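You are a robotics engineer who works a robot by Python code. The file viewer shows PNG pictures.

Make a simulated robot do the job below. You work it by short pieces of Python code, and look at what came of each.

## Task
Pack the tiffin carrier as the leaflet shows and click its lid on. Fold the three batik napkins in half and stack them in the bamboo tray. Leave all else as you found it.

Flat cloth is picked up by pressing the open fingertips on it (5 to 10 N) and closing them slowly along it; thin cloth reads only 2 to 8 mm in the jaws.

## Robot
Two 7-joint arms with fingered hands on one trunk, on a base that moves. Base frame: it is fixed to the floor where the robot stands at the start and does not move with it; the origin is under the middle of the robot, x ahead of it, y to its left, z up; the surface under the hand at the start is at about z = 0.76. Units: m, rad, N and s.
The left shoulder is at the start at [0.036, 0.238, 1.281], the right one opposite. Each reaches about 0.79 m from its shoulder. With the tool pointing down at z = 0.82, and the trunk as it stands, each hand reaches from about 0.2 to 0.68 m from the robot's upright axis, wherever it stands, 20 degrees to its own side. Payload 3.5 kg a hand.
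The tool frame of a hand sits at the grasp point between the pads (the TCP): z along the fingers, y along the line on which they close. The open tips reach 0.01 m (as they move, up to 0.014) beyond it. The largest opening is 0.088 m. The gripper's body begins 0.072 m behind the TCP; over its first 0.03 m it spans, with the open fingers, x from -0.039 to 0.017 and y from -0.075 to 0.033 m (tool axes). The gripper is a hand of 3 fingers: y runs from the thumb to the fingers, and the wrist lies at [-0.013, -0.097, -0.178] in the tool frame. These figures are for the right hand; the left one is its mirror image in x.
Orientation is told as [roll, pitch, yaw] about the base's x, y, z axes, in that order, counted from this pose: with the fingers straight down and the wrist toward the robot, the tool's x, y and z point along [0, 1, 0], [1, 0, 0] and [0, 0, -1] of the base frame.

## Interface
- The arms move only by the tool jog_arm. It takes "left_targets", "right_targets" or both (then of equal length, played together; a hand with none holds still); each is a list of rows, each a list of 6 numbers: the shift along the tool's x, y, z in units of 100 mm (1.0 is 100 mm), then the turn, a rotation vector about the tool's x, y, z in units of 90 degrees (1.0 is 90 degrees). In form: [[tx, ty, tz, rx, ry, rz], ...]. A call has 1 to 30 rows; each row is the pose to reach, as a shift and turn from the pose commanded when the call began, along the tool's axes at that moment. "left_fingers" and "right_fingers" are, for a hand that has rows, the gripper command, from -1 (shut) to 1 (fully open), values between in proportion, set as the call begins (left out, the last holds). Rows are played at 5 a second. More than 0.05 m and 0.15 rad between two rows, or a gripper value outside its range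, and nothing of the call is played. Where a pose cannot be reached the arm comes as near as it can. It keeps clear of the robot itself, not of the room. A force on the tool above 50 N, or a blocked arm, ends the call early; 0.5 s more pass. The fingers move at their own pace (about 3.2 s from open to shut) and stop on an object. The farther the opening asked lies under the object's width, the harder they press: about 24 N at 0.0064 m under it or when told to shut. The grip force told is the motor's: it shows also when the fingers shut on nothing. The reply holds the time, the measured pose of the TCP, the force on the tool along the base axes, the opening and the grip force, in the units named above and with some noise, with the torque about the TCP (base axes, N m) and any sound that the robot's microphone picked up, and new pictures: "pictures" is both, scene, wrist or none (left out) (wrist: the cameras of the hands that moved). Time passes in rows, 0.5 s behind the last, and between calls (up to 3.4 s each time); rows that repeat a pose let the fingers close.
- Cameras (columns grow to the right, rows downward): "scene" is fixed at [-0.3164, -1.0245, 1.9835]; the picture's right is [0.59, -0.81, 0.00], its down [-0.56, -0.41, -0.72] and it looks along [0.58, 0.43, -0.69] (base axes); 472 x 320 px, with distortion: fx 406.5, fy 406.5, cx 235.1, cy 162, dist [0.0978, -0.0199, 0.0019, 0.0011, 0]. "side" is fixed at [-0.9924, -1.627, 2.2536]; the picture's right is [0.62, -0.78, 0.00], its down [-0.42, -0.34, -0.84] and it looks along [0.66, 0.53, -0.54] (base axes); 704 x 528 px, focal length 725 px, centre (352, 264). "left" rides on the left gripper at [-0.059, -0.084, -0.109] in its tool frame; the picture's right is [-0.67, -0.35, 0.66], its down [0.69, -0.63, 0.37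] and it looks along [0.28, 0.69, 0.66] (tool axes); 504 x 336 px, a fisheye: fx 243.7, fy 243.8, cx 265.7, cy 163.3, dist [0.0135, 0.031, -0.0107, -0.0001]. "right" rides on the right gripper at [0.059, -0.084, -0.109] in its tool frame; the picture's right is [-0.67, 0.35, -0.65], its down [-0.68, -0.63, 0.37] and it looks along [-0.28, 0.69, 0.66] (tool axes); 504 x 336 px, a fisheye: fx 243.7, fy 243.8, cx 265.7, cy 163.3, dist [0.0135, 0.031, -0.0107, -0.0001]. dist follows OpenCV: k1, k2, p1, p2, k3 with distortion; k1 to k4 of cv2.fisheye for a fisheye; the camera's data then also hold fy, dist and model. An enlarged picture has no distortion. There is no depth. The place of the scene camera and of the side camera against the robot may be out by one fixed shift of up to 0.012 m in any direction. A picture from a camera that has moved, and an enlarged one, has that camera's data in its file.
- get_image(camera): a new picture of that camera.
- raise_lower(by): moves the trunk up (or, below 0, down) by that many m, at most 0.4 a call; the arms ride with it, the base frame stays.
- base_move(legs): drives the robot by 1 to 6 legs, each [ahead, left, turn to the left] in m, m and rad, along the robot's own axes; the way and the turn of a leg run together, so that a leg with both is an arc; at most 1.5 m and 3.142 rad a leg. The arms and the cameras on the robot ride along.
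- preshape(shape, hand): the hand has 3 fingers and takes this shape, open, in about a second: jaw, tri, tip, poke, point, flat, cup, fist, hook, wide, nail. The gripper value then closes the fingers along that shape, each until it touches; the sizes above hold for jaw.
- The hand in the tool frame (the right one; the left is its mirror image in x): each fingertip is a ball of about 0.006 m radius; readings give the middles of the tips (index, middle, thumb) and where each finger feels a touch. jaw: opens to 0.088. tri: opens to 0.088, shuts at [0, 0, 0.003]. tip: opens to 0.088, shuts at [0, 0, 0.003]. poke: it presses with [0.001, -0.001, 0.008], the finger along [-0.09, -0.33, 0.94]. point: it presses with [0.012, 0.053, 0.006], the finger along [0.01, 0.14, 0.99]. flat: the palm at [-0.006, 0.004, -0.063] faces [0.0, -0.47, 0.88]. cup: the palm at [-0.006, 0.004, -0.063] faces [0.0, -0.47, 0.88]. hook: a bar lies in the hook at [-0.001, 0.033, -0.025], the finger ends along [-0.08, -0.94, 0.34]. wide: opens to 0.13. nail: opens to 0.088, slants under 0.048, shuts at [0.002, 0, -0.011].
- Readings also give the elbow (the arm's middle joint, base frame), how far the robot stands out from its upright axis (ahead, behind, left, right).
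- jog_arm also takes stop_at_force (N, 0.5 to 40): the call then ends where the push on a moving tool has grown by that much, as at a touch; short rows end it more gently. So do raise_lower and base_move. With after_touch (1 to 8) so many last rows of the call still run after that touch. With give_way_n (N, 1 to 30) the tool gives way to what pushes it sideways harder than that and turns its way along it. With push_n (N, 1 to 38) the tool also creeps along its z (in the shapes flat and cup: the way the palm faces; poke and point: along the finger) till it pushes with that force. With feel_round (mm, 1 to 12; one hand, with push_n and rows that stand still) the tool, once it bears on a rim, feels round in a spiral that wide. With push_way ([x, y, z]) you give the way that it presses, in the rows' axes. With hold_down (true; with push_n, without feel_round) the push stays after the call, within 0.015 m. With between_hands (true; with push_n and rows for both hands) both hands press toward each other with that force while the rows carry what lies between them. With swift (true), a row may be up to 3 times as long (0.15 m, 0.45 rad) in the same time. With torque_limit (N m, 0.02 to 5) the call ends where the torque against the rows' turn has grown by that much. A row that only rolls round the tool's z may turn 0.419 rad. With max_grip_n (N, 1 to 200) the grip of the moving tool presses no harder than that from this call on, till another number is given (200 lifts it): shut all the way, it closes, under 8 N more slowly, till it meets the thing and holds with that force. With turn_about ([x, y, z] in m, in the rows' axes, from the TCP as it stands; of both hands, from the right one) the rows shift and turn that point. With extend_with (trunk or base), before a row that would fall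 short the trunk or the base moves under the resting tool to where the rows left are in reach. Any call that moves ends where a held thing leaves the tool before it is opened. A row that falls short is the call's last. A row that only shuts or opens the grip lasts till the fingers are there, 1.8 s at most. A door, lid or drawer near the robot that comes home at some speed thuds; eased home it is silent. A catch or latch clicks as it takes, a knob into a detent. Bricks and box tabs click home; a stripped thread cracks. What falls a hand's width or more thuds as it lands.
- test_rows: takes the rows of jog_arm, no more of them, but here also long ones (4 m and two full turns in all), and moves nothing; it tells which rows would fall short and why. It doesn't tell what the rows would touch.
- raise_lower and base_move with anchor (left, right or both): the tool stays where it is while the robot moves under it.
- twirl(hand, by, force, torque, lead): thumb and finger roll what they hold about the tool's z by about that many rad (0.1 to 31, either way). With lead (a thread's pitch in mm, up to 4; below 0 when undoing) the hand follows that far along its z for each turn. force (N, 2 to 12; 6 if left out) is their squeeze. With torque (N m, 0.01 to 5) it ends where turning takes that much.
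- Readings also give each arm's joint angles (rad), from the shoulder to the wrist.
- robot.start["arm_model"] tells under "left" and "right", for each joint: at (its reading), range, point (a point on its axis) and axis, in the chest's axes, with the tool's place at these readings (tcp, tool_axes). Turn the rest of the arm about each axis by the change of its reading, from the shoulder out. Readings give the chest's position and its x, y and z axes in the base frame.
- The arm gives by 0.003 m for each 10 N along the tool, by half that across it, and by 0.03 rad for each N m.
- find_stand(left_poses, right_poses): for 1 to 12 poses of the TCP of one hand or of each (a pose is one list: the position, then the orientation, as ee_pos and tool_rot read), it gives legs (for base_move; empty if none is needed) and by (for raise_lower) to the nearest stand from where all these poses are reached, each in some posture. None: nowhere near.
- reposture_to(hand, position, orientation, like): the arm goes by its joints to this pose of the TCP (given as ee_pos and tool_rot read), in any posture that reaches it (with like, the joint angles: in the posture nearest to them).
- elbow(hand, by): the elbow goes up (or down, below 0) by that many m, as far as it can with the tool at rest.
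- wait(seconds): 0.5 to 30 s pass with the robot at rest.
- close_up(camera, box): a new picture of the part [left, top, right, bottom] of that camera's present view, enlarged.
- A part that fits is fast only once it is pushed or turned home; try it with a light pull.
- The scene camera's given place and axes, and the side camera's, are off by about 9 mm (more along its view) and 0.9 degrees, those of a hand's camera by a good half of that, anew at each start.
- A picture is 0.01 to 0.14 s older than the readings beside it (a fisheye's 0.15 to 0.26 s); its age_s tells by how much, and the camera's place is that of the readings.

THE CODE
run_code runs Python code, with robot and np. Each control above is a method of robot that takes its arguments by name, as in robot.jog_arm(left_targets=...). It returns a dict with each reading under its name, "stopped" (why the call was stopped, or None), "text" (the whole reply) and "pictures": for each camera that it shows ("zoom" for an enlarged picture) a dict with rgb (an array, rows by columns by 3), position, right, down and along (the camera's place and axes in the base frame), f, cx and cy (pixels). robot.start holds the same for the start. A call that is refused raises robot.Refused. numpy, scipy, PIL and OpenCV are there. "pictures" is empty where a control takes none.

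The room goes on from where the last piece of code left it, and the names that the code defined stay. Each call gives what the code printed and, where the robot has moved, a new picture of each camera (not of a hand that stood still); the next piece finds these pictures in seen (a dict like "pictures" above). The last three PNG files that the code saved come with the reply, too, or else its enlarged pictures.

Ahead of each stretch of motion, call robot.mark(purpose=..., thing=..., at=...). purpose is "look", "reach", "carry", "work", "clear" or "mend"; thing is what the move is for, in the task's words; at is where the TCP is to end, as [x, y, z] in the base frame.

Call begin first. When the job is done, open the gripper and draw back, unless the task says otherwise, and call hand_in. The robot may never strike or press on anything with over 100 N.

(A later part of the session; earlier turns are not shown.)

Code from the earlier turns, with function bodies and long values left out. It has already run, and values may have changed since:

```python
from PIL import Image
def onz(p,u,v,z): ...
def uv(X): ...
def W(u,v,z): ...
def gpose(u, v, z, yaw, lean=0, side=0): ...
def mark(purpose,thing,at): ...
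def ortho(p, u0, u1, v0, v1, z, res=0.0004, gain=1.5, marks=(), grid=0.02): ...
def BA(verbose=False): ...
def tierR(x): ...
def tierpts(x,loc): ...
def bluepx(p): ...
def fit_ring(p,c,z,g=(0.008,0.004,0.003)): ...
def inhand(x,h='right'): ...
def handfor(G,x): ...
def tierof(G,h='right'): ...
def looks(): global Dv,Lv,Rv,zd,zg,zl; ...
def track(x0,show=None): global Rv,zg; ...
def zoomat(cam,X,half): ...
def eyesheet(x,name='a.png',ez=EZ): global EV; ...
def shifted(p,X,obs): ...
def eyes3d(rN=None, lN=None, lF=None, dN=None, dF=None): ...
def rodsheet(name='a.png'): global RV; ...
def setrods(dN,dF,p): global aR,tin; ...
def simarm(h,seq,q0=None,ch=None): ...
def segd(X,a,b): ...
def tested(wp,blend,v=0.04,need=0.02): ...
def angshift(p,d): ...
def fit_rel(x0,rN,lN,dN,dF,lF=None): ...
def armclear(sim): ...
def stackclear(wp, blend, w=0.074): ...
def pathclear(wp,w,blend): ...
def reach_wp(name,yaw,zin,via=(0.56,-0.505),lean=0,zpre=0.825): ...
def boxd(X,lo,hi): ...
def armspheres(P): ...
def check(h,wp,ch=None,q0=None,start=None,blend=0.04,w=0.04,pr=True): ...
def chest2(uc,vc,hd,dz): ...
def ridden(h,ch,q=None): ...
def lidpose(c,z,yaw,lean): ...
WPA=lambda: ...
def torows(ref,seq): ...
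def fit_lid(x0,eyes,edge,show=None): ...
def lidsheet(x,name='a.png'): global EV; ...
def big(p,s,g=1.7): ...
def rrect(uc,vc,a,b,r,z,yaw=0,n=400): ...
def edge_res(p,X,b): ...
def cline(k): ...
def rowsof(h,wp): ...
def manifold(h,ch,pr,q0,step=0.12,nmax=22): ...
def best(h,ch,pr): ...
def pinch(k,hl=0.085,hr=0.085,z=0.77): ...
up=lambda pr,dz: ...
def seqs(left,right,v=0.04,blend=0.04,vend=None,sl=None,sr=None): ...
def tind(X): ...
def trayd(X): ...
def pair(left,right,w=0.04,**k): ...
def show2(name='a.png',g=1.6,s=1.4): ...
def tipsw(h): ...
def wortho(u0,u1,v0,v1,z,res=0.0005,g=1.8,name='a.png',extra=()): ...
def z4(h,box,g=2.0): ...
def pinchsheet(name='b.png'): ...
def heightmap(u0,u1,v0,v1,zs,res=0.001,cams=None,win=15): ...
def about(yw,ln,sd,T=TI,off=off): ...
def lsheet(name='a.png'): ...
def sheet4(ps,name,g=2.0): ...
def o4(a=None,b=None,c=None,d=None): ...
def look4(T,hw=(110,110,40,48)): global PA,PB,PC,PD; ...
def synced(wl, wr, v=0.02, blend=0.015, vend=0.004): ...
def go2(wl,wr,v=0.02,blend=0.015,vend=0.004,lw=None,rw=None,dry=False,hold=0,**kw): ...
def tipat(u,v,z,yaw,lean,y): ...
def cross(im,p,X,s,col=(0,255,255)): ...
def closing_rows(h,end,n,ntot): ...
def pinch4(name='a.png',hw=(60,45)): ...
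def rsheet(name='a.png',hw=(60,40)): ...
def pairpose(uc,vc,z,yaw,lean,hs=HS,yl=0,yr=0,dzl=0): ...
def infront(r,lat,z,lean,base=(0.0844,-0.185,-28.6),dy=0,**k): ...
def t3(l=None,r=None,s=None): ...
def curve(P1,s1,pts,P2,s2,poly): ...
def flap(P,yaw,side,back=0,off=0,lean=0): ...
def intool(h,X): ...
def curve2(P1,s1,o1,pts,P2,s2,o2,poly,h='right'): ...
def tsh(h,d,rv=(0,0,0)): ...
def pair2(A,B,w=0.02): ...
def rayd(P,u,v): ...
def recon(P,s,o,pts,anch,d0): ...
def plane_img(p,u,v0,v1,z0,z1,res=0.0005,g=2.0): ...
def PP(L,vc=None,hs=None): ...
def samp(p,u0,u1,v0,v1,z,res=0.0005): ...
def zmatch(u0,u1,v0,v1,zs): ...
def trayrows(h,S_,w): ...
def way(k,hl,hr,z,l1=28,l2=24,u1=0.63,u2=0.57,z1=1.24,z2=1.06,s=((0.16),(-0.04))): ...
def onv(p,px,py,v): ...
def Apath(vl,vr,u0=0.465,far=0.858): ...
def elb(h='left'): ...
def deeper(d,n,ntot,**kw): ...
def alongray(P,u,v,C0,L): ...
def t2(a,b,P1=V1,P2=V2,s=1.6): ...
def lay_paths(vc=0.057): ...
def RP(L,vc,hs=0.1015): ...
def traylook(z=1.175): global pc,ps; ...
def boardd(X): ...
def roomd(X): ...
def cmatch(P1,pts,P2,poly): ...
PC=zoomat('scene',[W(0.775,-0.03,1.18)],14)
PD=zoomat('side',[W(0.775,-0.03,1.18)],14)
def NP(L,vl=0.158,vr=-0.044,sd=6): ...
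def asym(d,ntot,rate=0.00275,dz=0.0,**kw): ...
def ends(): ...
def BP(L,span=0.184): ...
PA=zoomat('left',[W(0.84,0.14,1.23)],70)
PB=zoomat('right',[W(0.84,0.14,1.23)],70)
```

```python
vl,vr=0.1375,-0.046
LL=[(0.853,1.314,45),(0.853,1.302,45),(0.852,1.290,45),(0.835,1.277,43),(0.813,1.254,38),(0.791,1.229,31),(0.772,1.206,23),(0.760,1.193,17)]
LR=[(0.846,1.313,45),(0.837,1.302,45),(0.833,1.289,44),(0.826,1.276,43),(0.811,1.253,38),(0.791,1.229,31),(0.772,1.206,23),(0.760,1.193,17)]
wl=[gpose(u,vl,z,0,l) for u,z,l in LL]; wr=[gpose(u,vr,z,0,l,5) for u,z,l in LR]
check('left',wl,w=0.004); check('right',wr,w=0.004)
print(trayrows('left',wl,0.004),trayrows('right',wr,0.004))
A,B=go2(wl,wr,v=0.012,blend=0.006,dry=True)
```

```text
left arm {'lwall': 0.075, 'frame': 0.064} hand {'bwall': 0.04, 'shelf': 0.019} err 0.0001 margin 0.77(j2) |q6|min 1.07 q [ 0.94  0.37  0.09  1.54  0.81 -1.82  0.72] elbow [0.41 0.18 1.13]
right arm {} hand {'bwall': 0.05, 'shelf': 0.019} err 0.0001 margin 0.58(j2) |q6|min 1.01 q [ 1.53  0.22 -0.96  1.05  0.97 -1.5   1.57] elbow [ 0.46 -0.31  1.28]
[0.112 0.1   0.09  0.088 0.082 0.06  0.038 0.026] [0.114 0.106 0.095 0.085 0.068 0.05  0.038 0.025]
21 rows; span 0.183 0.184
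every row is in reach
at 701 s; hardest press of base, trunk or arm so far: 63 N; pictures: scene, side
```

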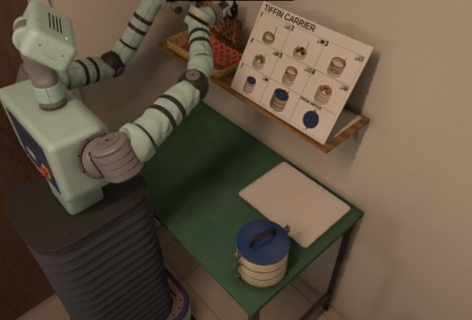

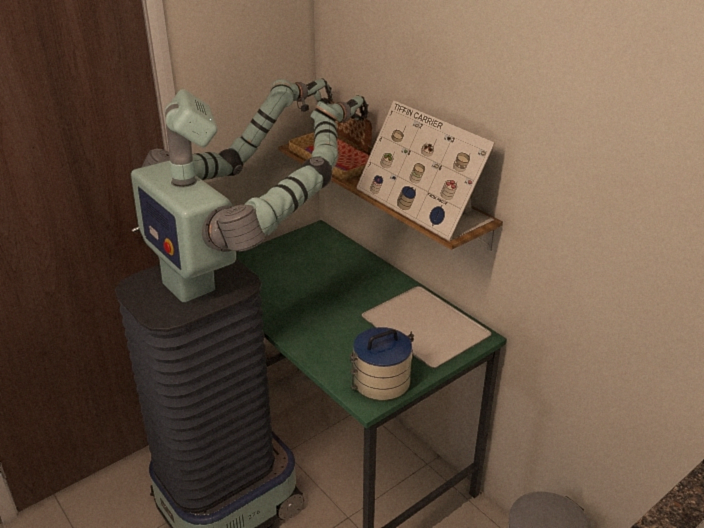

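```python
LL[0]=(0.847,1.314,45); LL[1]=(0.850,1.302,45); LL[2]=(0.850,1.290,45); LR[0]=(0.844,1.313,45)
wl=[gpose(u,vl,z,0,l) for u,z,l in LL]; wr=[gpose(u,vr,z,0,l,5) for u,z,l in LR]
mark('carry','brown batik napkin',wl[-1][0])
r=go2(wl[:4],wr[:4],v=0.009,blend=0.005)
look4(W(0.84,0.045,1.20),(130,130,34,32))
```

```text
t 703.4 stopped: None
  left [0.8348 0.1369 1.277 ] yaw,lean,side [-0.  43.  -0.2] F [ 0.2  0.9 -0.2] T [-0.06 -0.16 -0.07] open 0.0006 grip 12.3 elbow [0.42 0.19 1.16] q [ 1.01  0.44  0.02  1.4   0.52 -1.15  0.54]
  right [ 0.826  -0.0463  1.2768] yaw,lean,side [-0.1 43.2  5.1] F [2.2 1.1 1.2] T [-0.24  0.34 -0.11] open 0.0022 grip 12.4 elbow [ 0.46 -0.3   1.3 ] q [ 1.65  0.22 -1.11  0.92  0.53 -1.15  1.67]
  > left joints allow a turn about the tool's z of: [1.571, -1.92]
  > right joints allow a turn about the tool's z of: [0.524, -0.698]
  > hardest press of base, trunk or arm so far: 63 N
  > stops so far: 1
at 704 s; hardest press of base, trunk or arm so far: 63 N; pictures: scene, right, left, side, a.png, b.png
```

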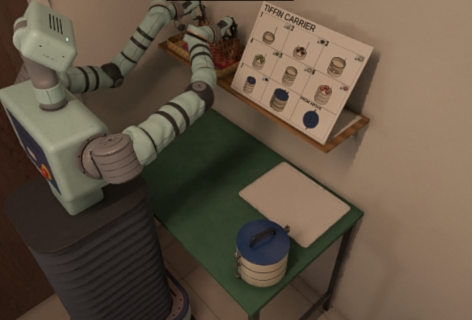

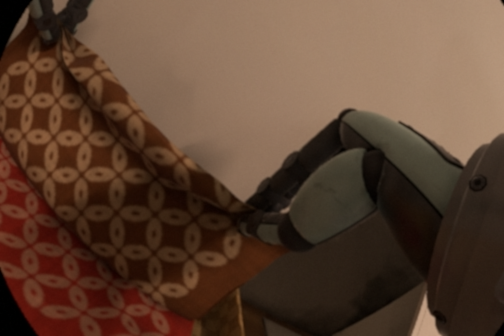

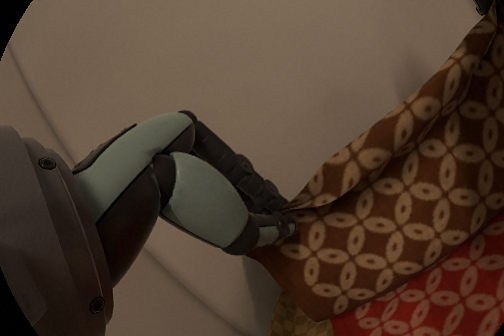

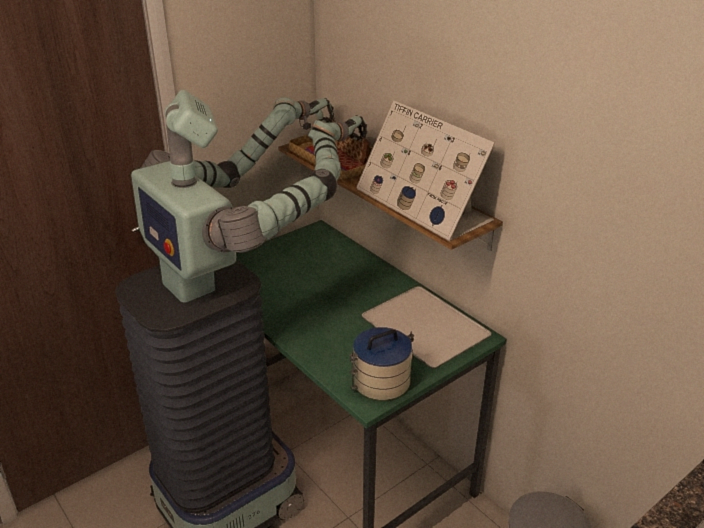

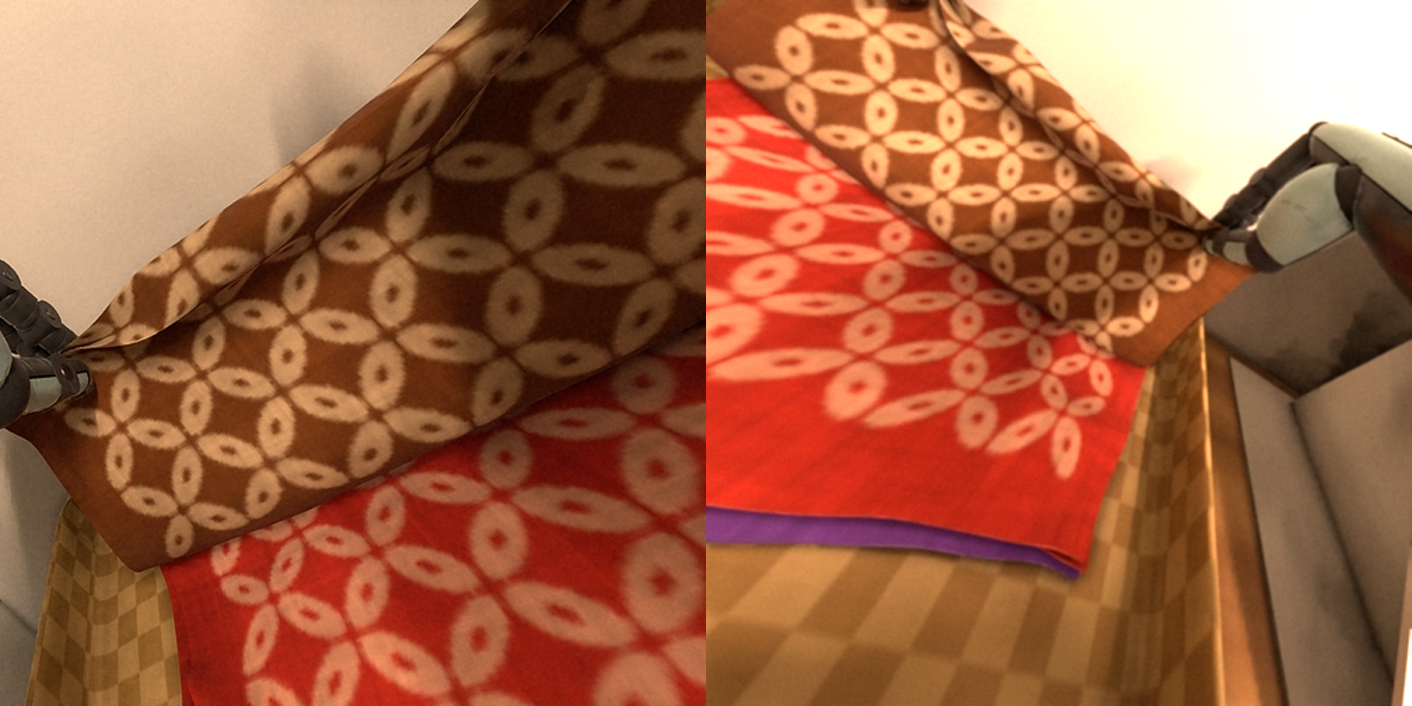

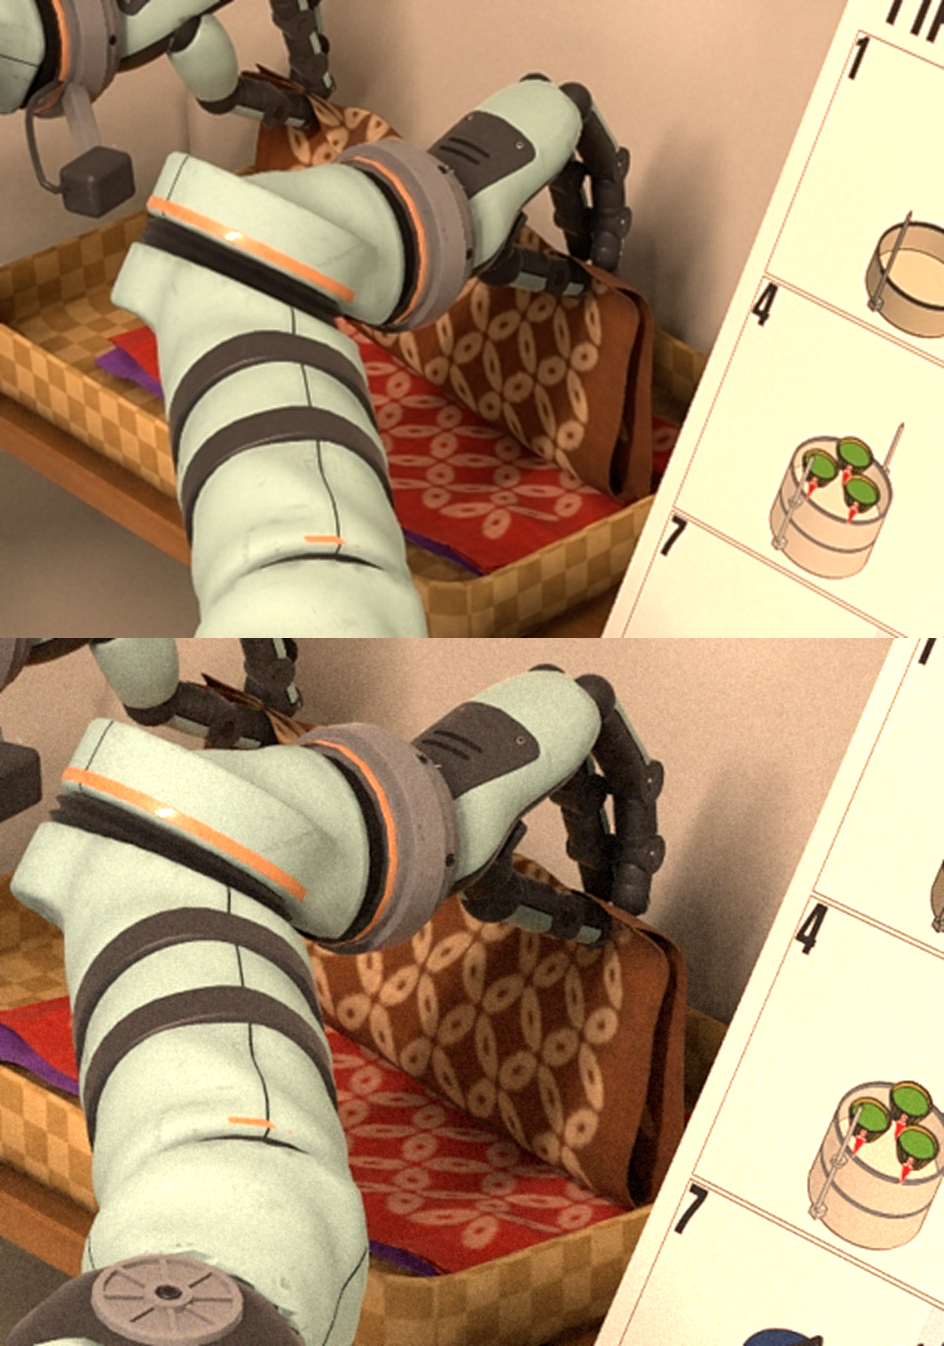

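```python
look4(W(0.835,-0.06,1.19),(60,50,15,13))
```

```text
at 704 s; hardest press of base, trunk or arm so far: 63 N; pictures: a.png, b.png
```

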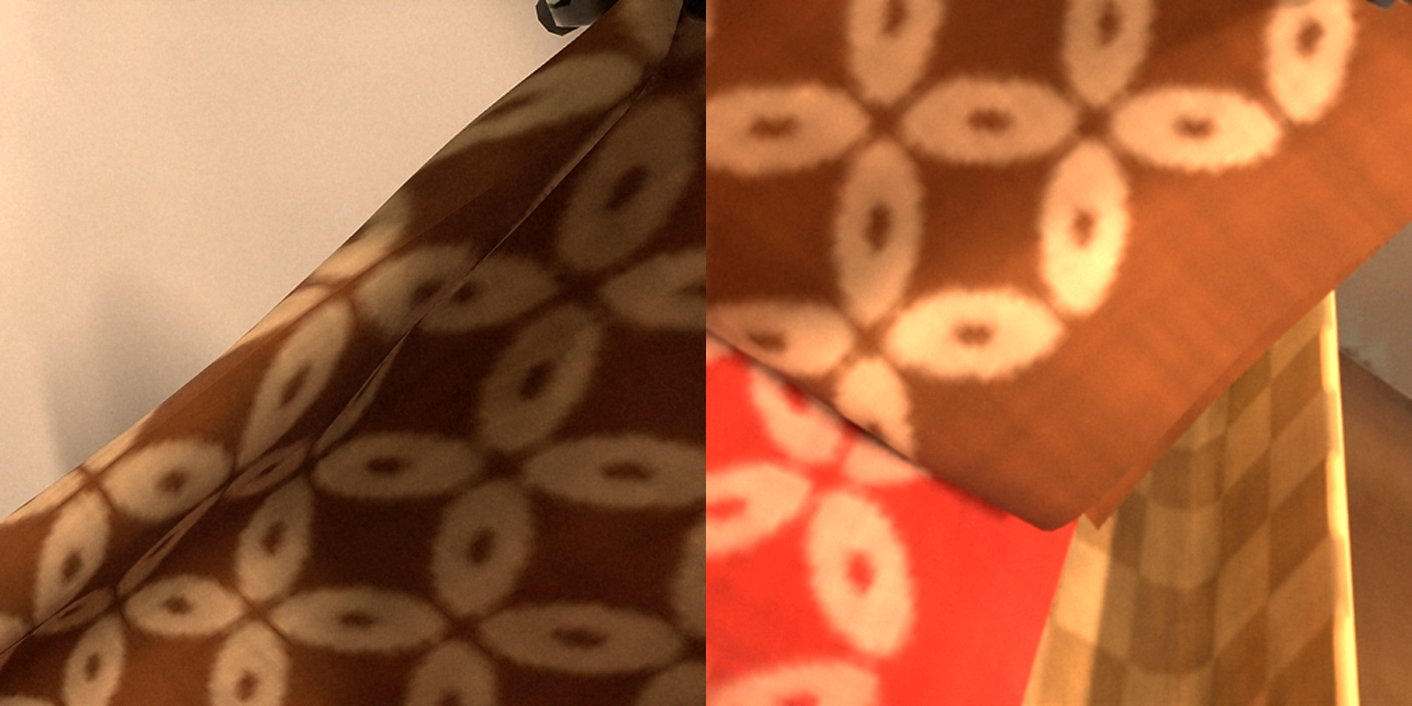

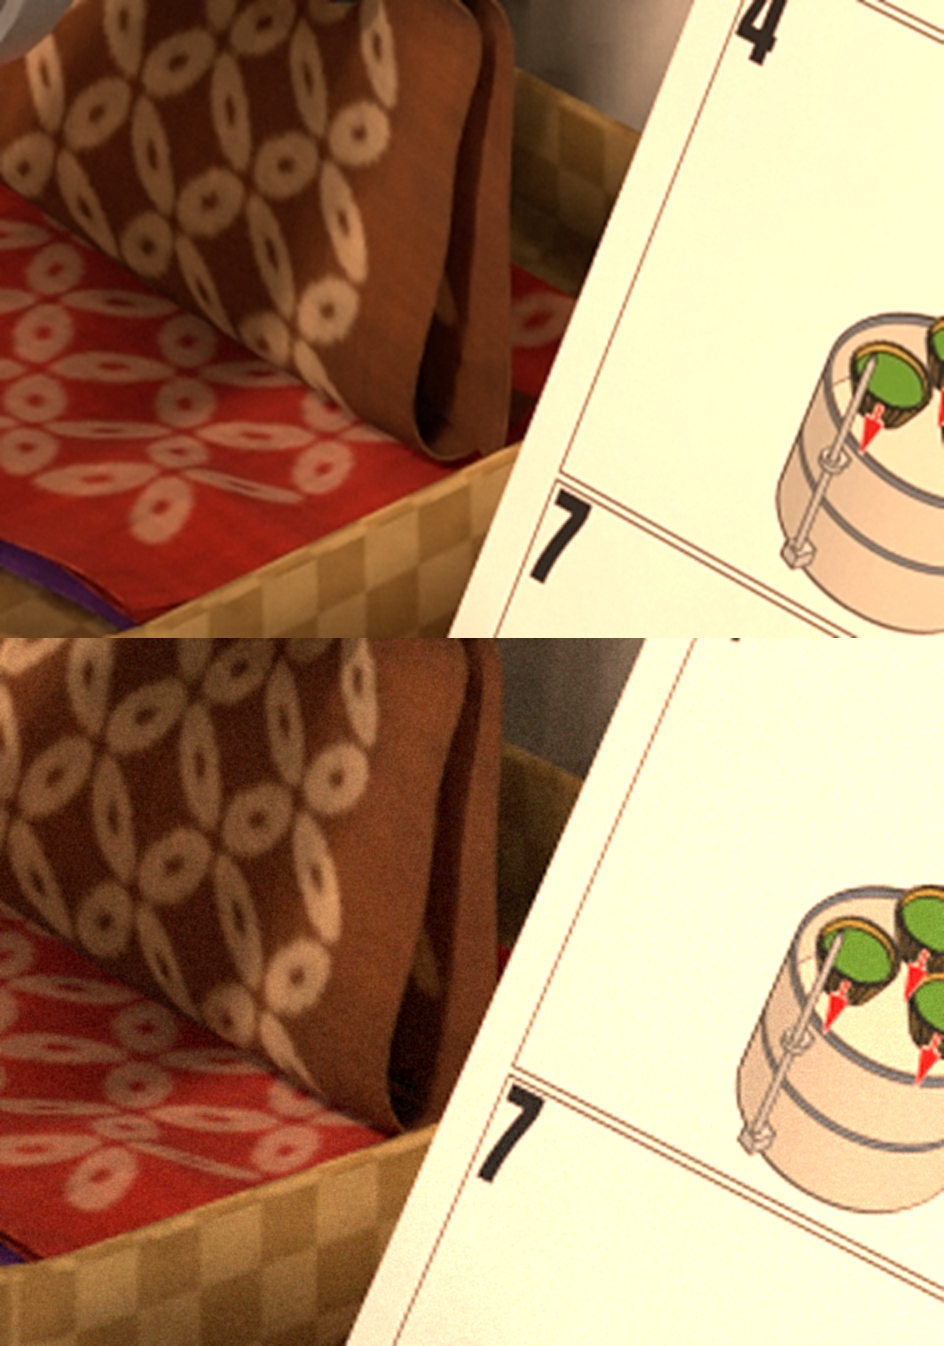

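```python
print('bend',o4(None,(1048,530),(425,452),(393,1125)))
print('far corner',o4(None,(1098,529),(503,460)))
print('far corner ray',[uv(onz(PB,(1098-706)/1.4,529/1.4,z)).round(3) for z in (1.165,1.172,1.18)])
print('node6',o4(None,(866,345),(296,343),(262,1016)))
print('node5',o4(None,(1092,125),(330,165),(302,812)))
```

```text
bend (array([ 0.8148, -0.0652,  1.1755]), [0.0022, 0.0015, 0.0009])
far corner (array([ 0.8244, -0.0749,  1.1729]), [0.0004, 0.0004])
far corner ray [array([ 0.834, -0.08 ,  1.165]), array([ 0.826, -0.076,  1.172]), array([ 0.817, -0.071,  1.18 ])]
node6 (array([ 0.8154, -0.0313,  1.1827]), [0.003, 0.0018, 0.0012])
node5 (array([ 0.82  , -0.0354,  1.2181]), [0.0031, 0.0021, 0.0011])
at 704 s; hardest press of base, trunk or arm so far: 63 N; pictures: none, as the robot has not moved
```

```python
PA=zoomat('left',[W(0.83,0.14,1.19)],70); PB=zoomat('right',[W(0.83,0.14,1.19)],70)
Image.fromarray(np.hstack([big(PA,1.4,2.2),big(PB,1.4,2.2)])).save('a.png')
```

```text
at 704 s; hardest press of base, trunk or arm so far: 63 N; pictures: a.png
```

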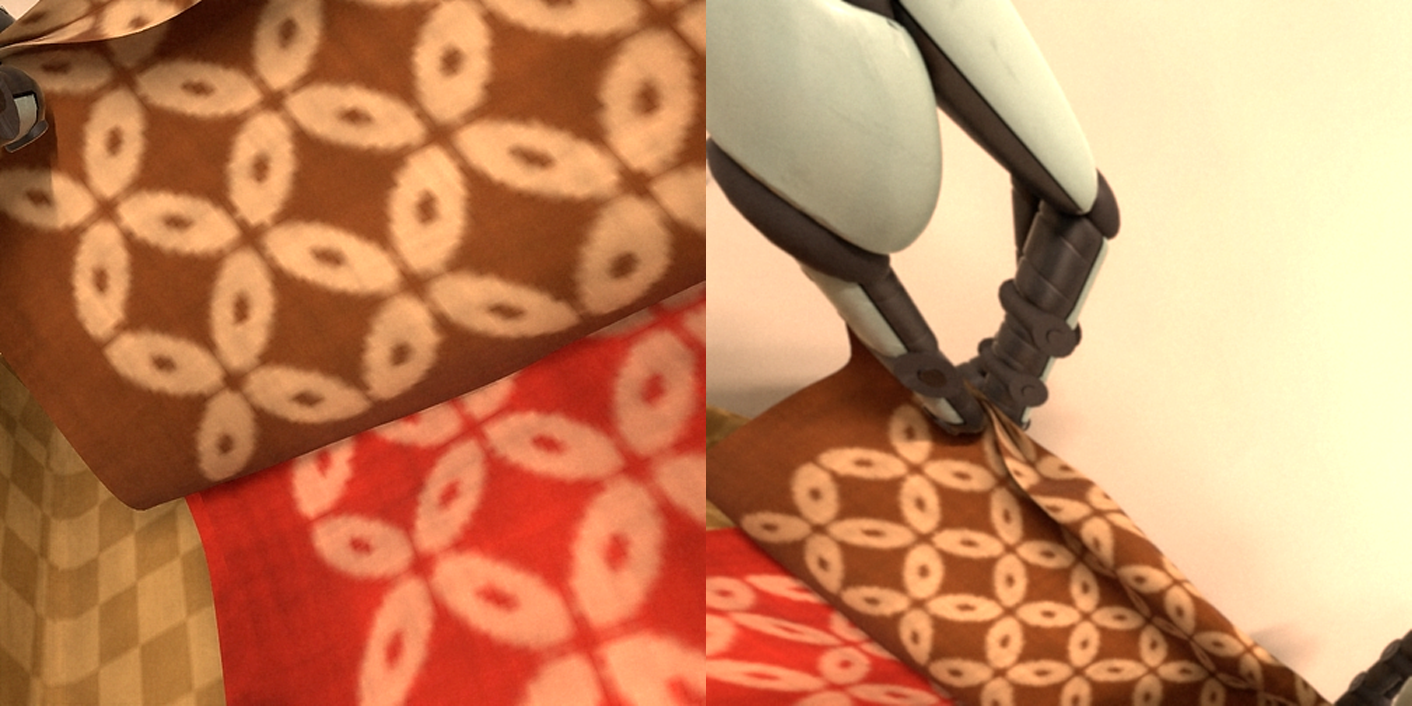

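```python
for a,b in (((232,381),(816,531)),((414,281),(920,603)),((640,182),(1003,671)),((207,481),(743,519)),((370,398),(836,590)),((108,207),(918,468))):
    print(o4(a,b))
print([onv(PA,132/1.4,506/1.4,v) for v in (0.175,0.18,0.185)])
```

```text
(array([0.8254, 0.1433, 1.2014]), [0.0006, 0.0006])
(array([0.8242, 0.1075, 1.2003]), [0.0012, 0.0012])
(array([0.8233, 0.073 , 1.1956]), [0.0017, 0.0017])
(array([0.8255, 0.1603, 1.1897]), [0.0017, 0.0017])
(array([0.8219, 0.1261, 1.1894]), [0.0011, 0.0011])
(array([0.8294, 0.1376, 1.2382]), [0.0016, 0.0016])
[array([0.824, 0.175, 1.192]), array([0.83 , 0.18 , 1.187]), array([0.837, 0.185, 1.181])]
at 704 s; hardest press of base, trunk or arm so far: 63 N; pictures: none, as the robot has not moved
```

```python
LR=[(0.832,1.286,44),(0.845,1.287,45),(0.843,1.279,44),(0.832,1.269,42),(0.811,1.250,37),(0.788,1.227,30),(0.768,1.205,21),(0.753,1.193,14)]
LL=[(0.835,1.277,43),(0.836,1.277,43),(0.836,1.277,43),(0.829,1.271,42),(0.810,1.252,37),(0.788,1.229,30),(0.768,1.206,21),(0.753,1.193,14)]
wl=[gpose(u,vl,z,0,l) for u,z,l in LL]; wr=[gpose(u,vr,z,0,l,s) for (u,z,l),s in zip(LR,(5,5,5,5,4,3,2,2))]
print(trayrows('left',wl,0.004),trayrows('right',wr,0.004))
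mark('carry','brown batik napkin',wl[-1][0])
r=go2(wl[:6],wr[:6],v=0.009,blend=0.004)
look4(W(0.81,0.045,1.19),(130,130,34,32))
```

```text
[0.088 0.087 0.087 0.085 0.082 0.06  0.037 0.023] [0.093 0.091 0.085 0.079 0.065 0.049 0.036 0.022]
t 706.9 stopped: None
  left [0.7881 0.1378 1.2287] yaw,lean,side [ 0.  29.8 -0.1] F [0.7 1.3 1.4] T [-0.13  0.04 -0.18] open 0.0006 grip 12.0 elbow [0.41 0.19 1.14] q [ 0.94  0.41  0.06  1.55  0.68 -1.53  0.63]
  right [ 0.7877 -0.0459  1.2265] yaw,lean,side [-0.1 29.7  3.1] F [0.8 1.7 0.2] T [-0.24  0.21 -0.13] open 0.0022 grip 12.4 elbow [ 0.46 -0.31  1.29] q [ 1.59  0.22 -1.05  1.03  0.78 -1.39  1.63]
  > left joints allow a turn about the tool's z of: [1.745, -1.222]
  > right joints allow a turn about the tool's z of: [0.698, -1.396]
  > hardest press of base, trunk or arm so far: 63 N
  > stops so far: 1
at 707 s; hardest press of base, trunk or arm so far: 63 N; pictures: scene, right, left, side, a.png, b.png
```

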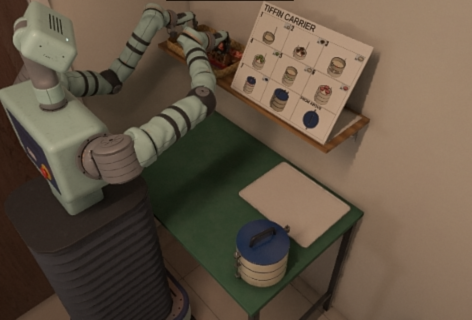

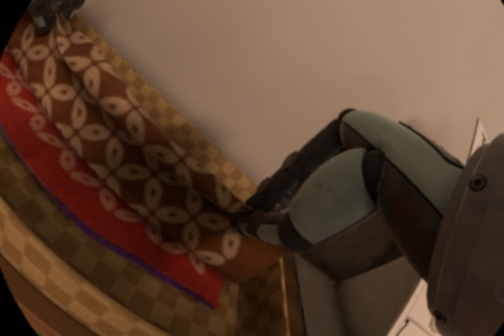

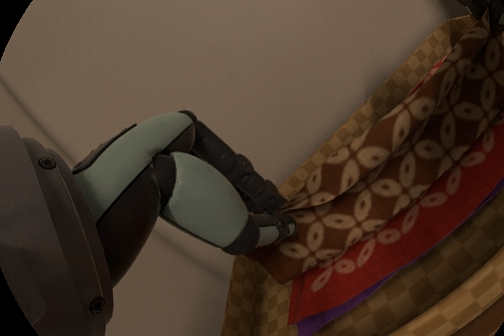

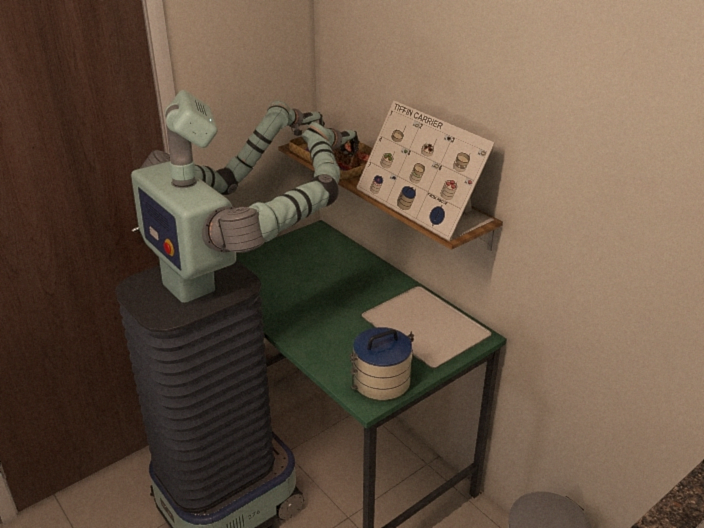

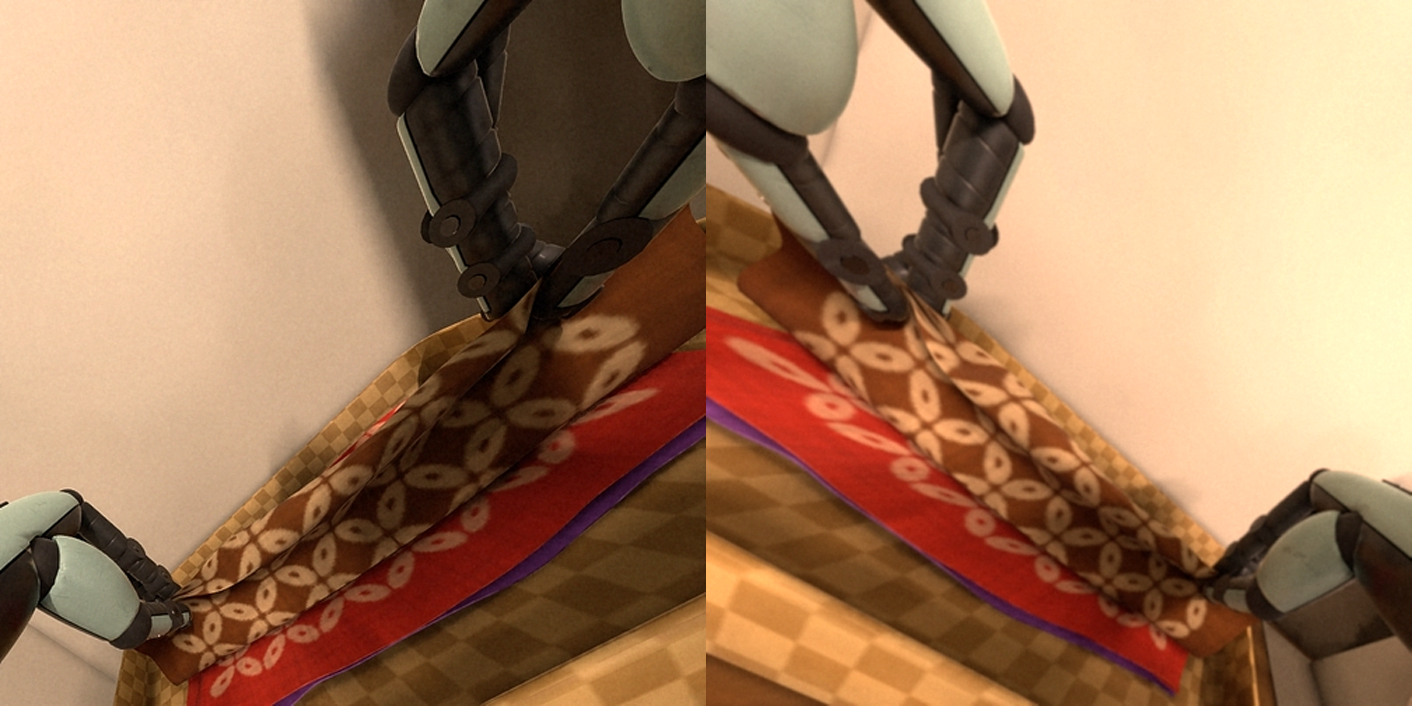

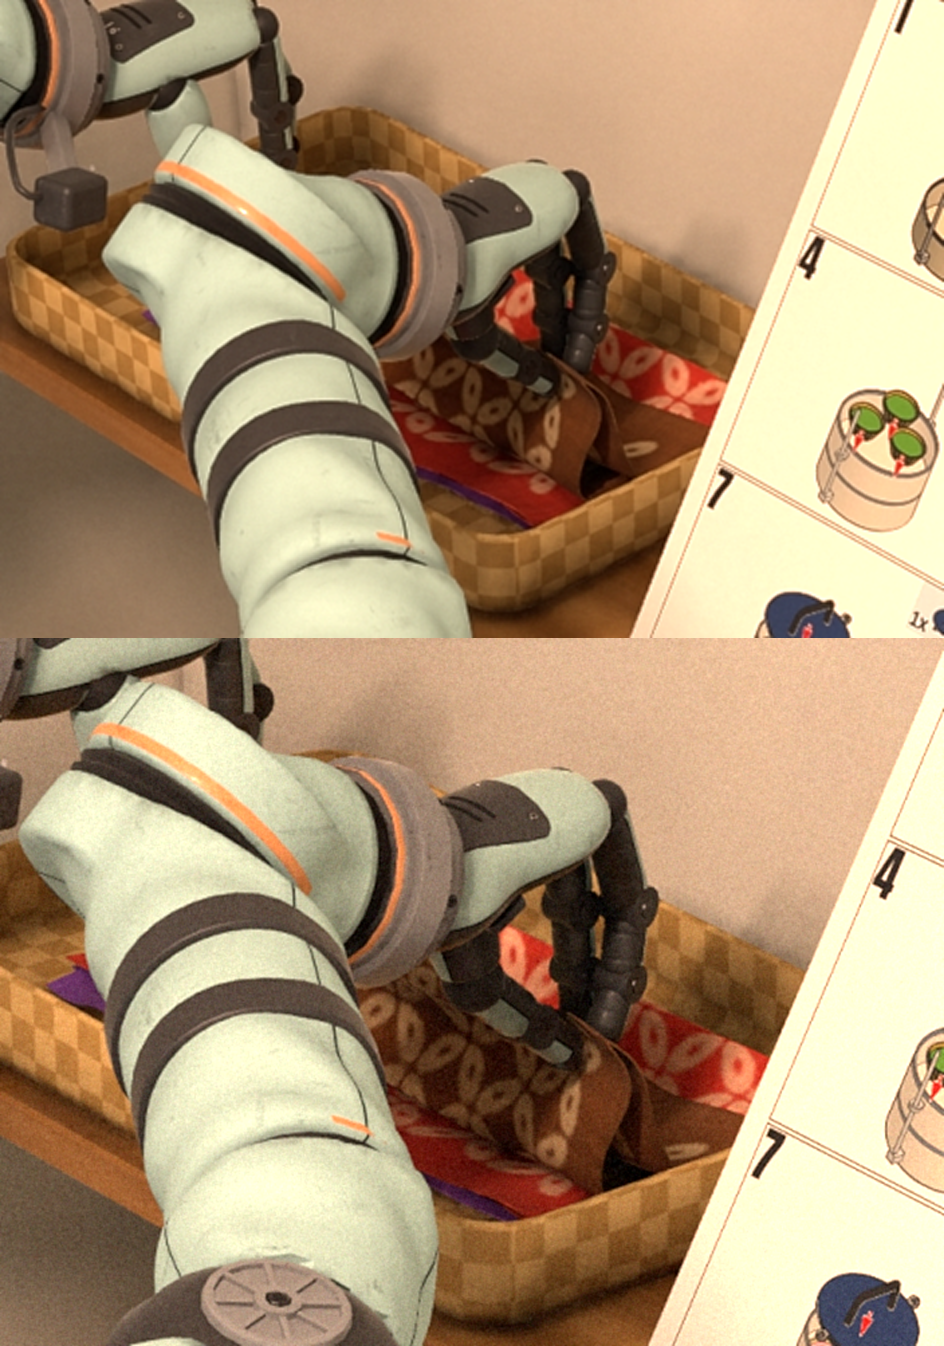

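```python
look4(W(0.805,-0.055,1.19),(60,55,16,14))
ps=PD; pc=PC
Image.fromarray(np.hstack([ortho(ps,0.72,0.89,-0.11,0.03,1.174,0.00025,2.6,grid=0.02),ortho(pc,0.72,0.89,-0.11,0.03,1.174,0.00025,2.6,grid=0.02)])).save('c.png')
```

```text
at 707 s; hardest press of base, trunk or arm so far: 63 N; pictures: a.png, b.png, c.png
```

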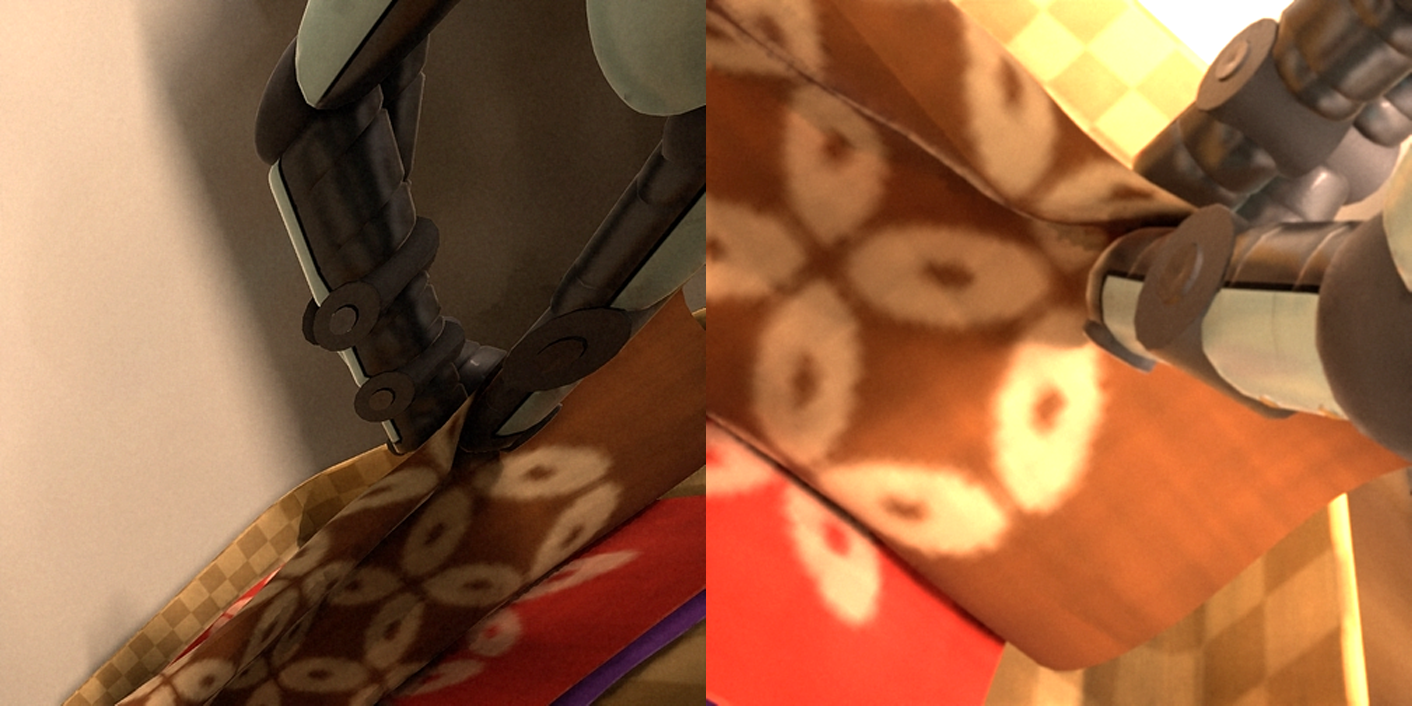

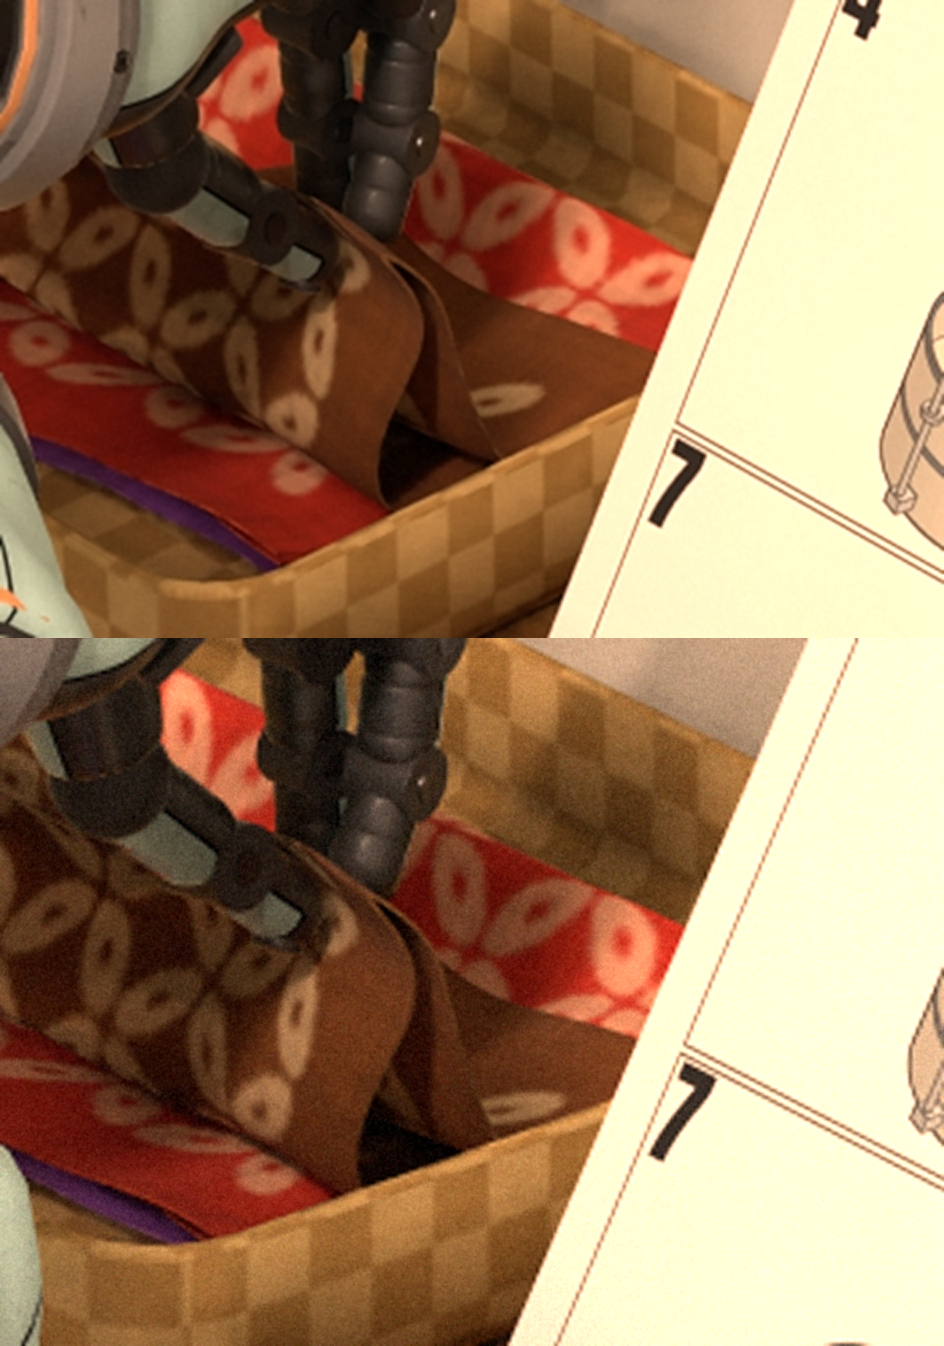

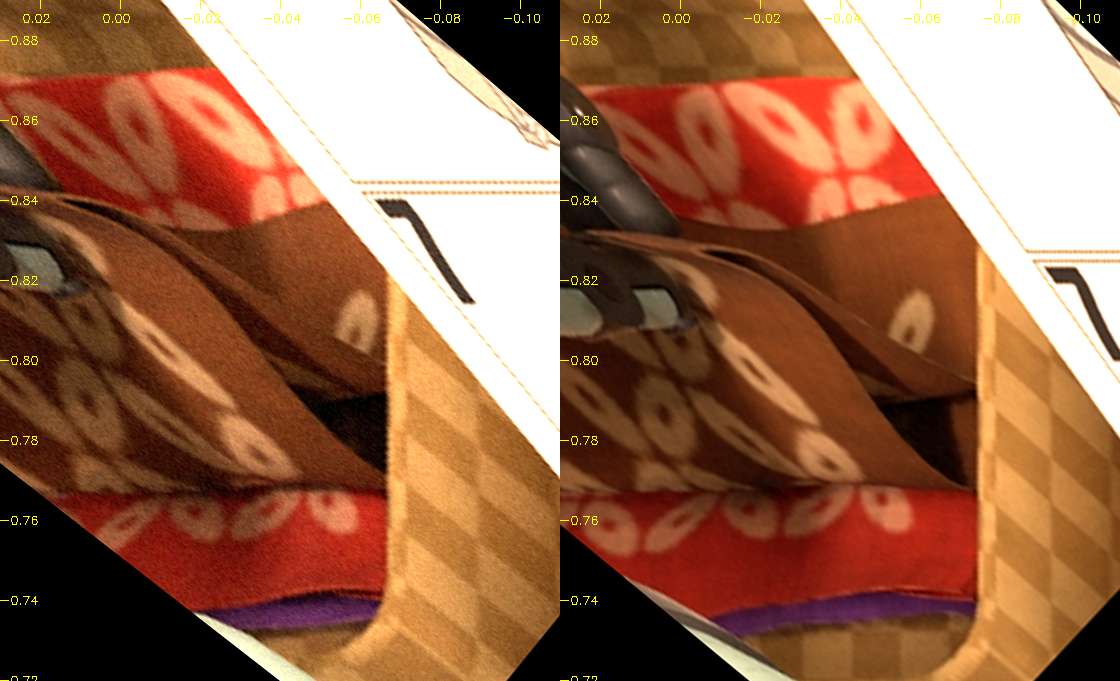

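```python
E=[(0.770,1.210,25),(0.755,1.199,20)]
wl=[gpose(u,vl,z,0,l) for u,z,l in E]; wr=[gpose(u,vr,z,0,l,2) for u,z,l in E]
print(trayrows('left',wl,0.004),trayrows('right',wr,0.004),trayrows('left',wl,0.022))
mark('carry','brown batik napkin',wl[-1][0])
r=go2(wl,wr,v=0.009,blend=0.006); print(tipsw('left'),tipsw('right'))
look4(W(0.78,0.045,1.185),(150,150,30,28))
a=zoomat('left',[W(0.75,vr,1.185)],50); b=zoomat('right',[W(0.75,vl,1.185)],50)
Image.fromarray(np.hstack([big(a,1.4,2.8),big(b,1.4,2.4)])).save('c.png')
```

```text
[0.038 0.024] [0.038 0.024] [0.035 0.02 ]
t 708.5 stopped: None
  left [0.7545 0.1372 1.1989] yaw,lean,side [-0.1 20.1  0. ] F [1.3 0.1 0.3] T [ 0.07  0.13 -0.08] open 0.0006 grip 12.7 elbow [0.41 0.19 1.13] q [ 0.91  0.37  0.1   1.62  0.8  -1.81  0.72]
  right [ 0.7551 -0.0461  1.1992] yaw,lean,side [ 0.1 20.3  2. ] F [ 3.2  1.5 -0.5] T [-0.03  0.29 -0.1 ] open 0.0022 grip 12.6 elbow [ 0.46 -0.31  1.28] q [ 1.55  0.22 -1.    1.11  0.95 -1.57  1.63]
  > left joints allow a turn about the tool's z of: [1.745, -1.047]
  > right joints allow a turn about the tool's z of: [0.698, -1.571]
  > hardest press of base, trunk or arm so far: 63 N
  > stops so far: 1
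[[0.7502 0.133  1.1957]
 [0.7509 0.1456 1.195 ]
 [0.7387 0.1374 1.1909]] [[ 0.7496 -0.0423  1.1974]
 [ 0.7493 -0.0537  1.1957]
 [ 0.7389 -0.0458  1.1911]]
at 710 s; hardest press of base, trunk or arm so far: 63 N; pictures: scene, right, left, side, a.png, b.png, c.png
```

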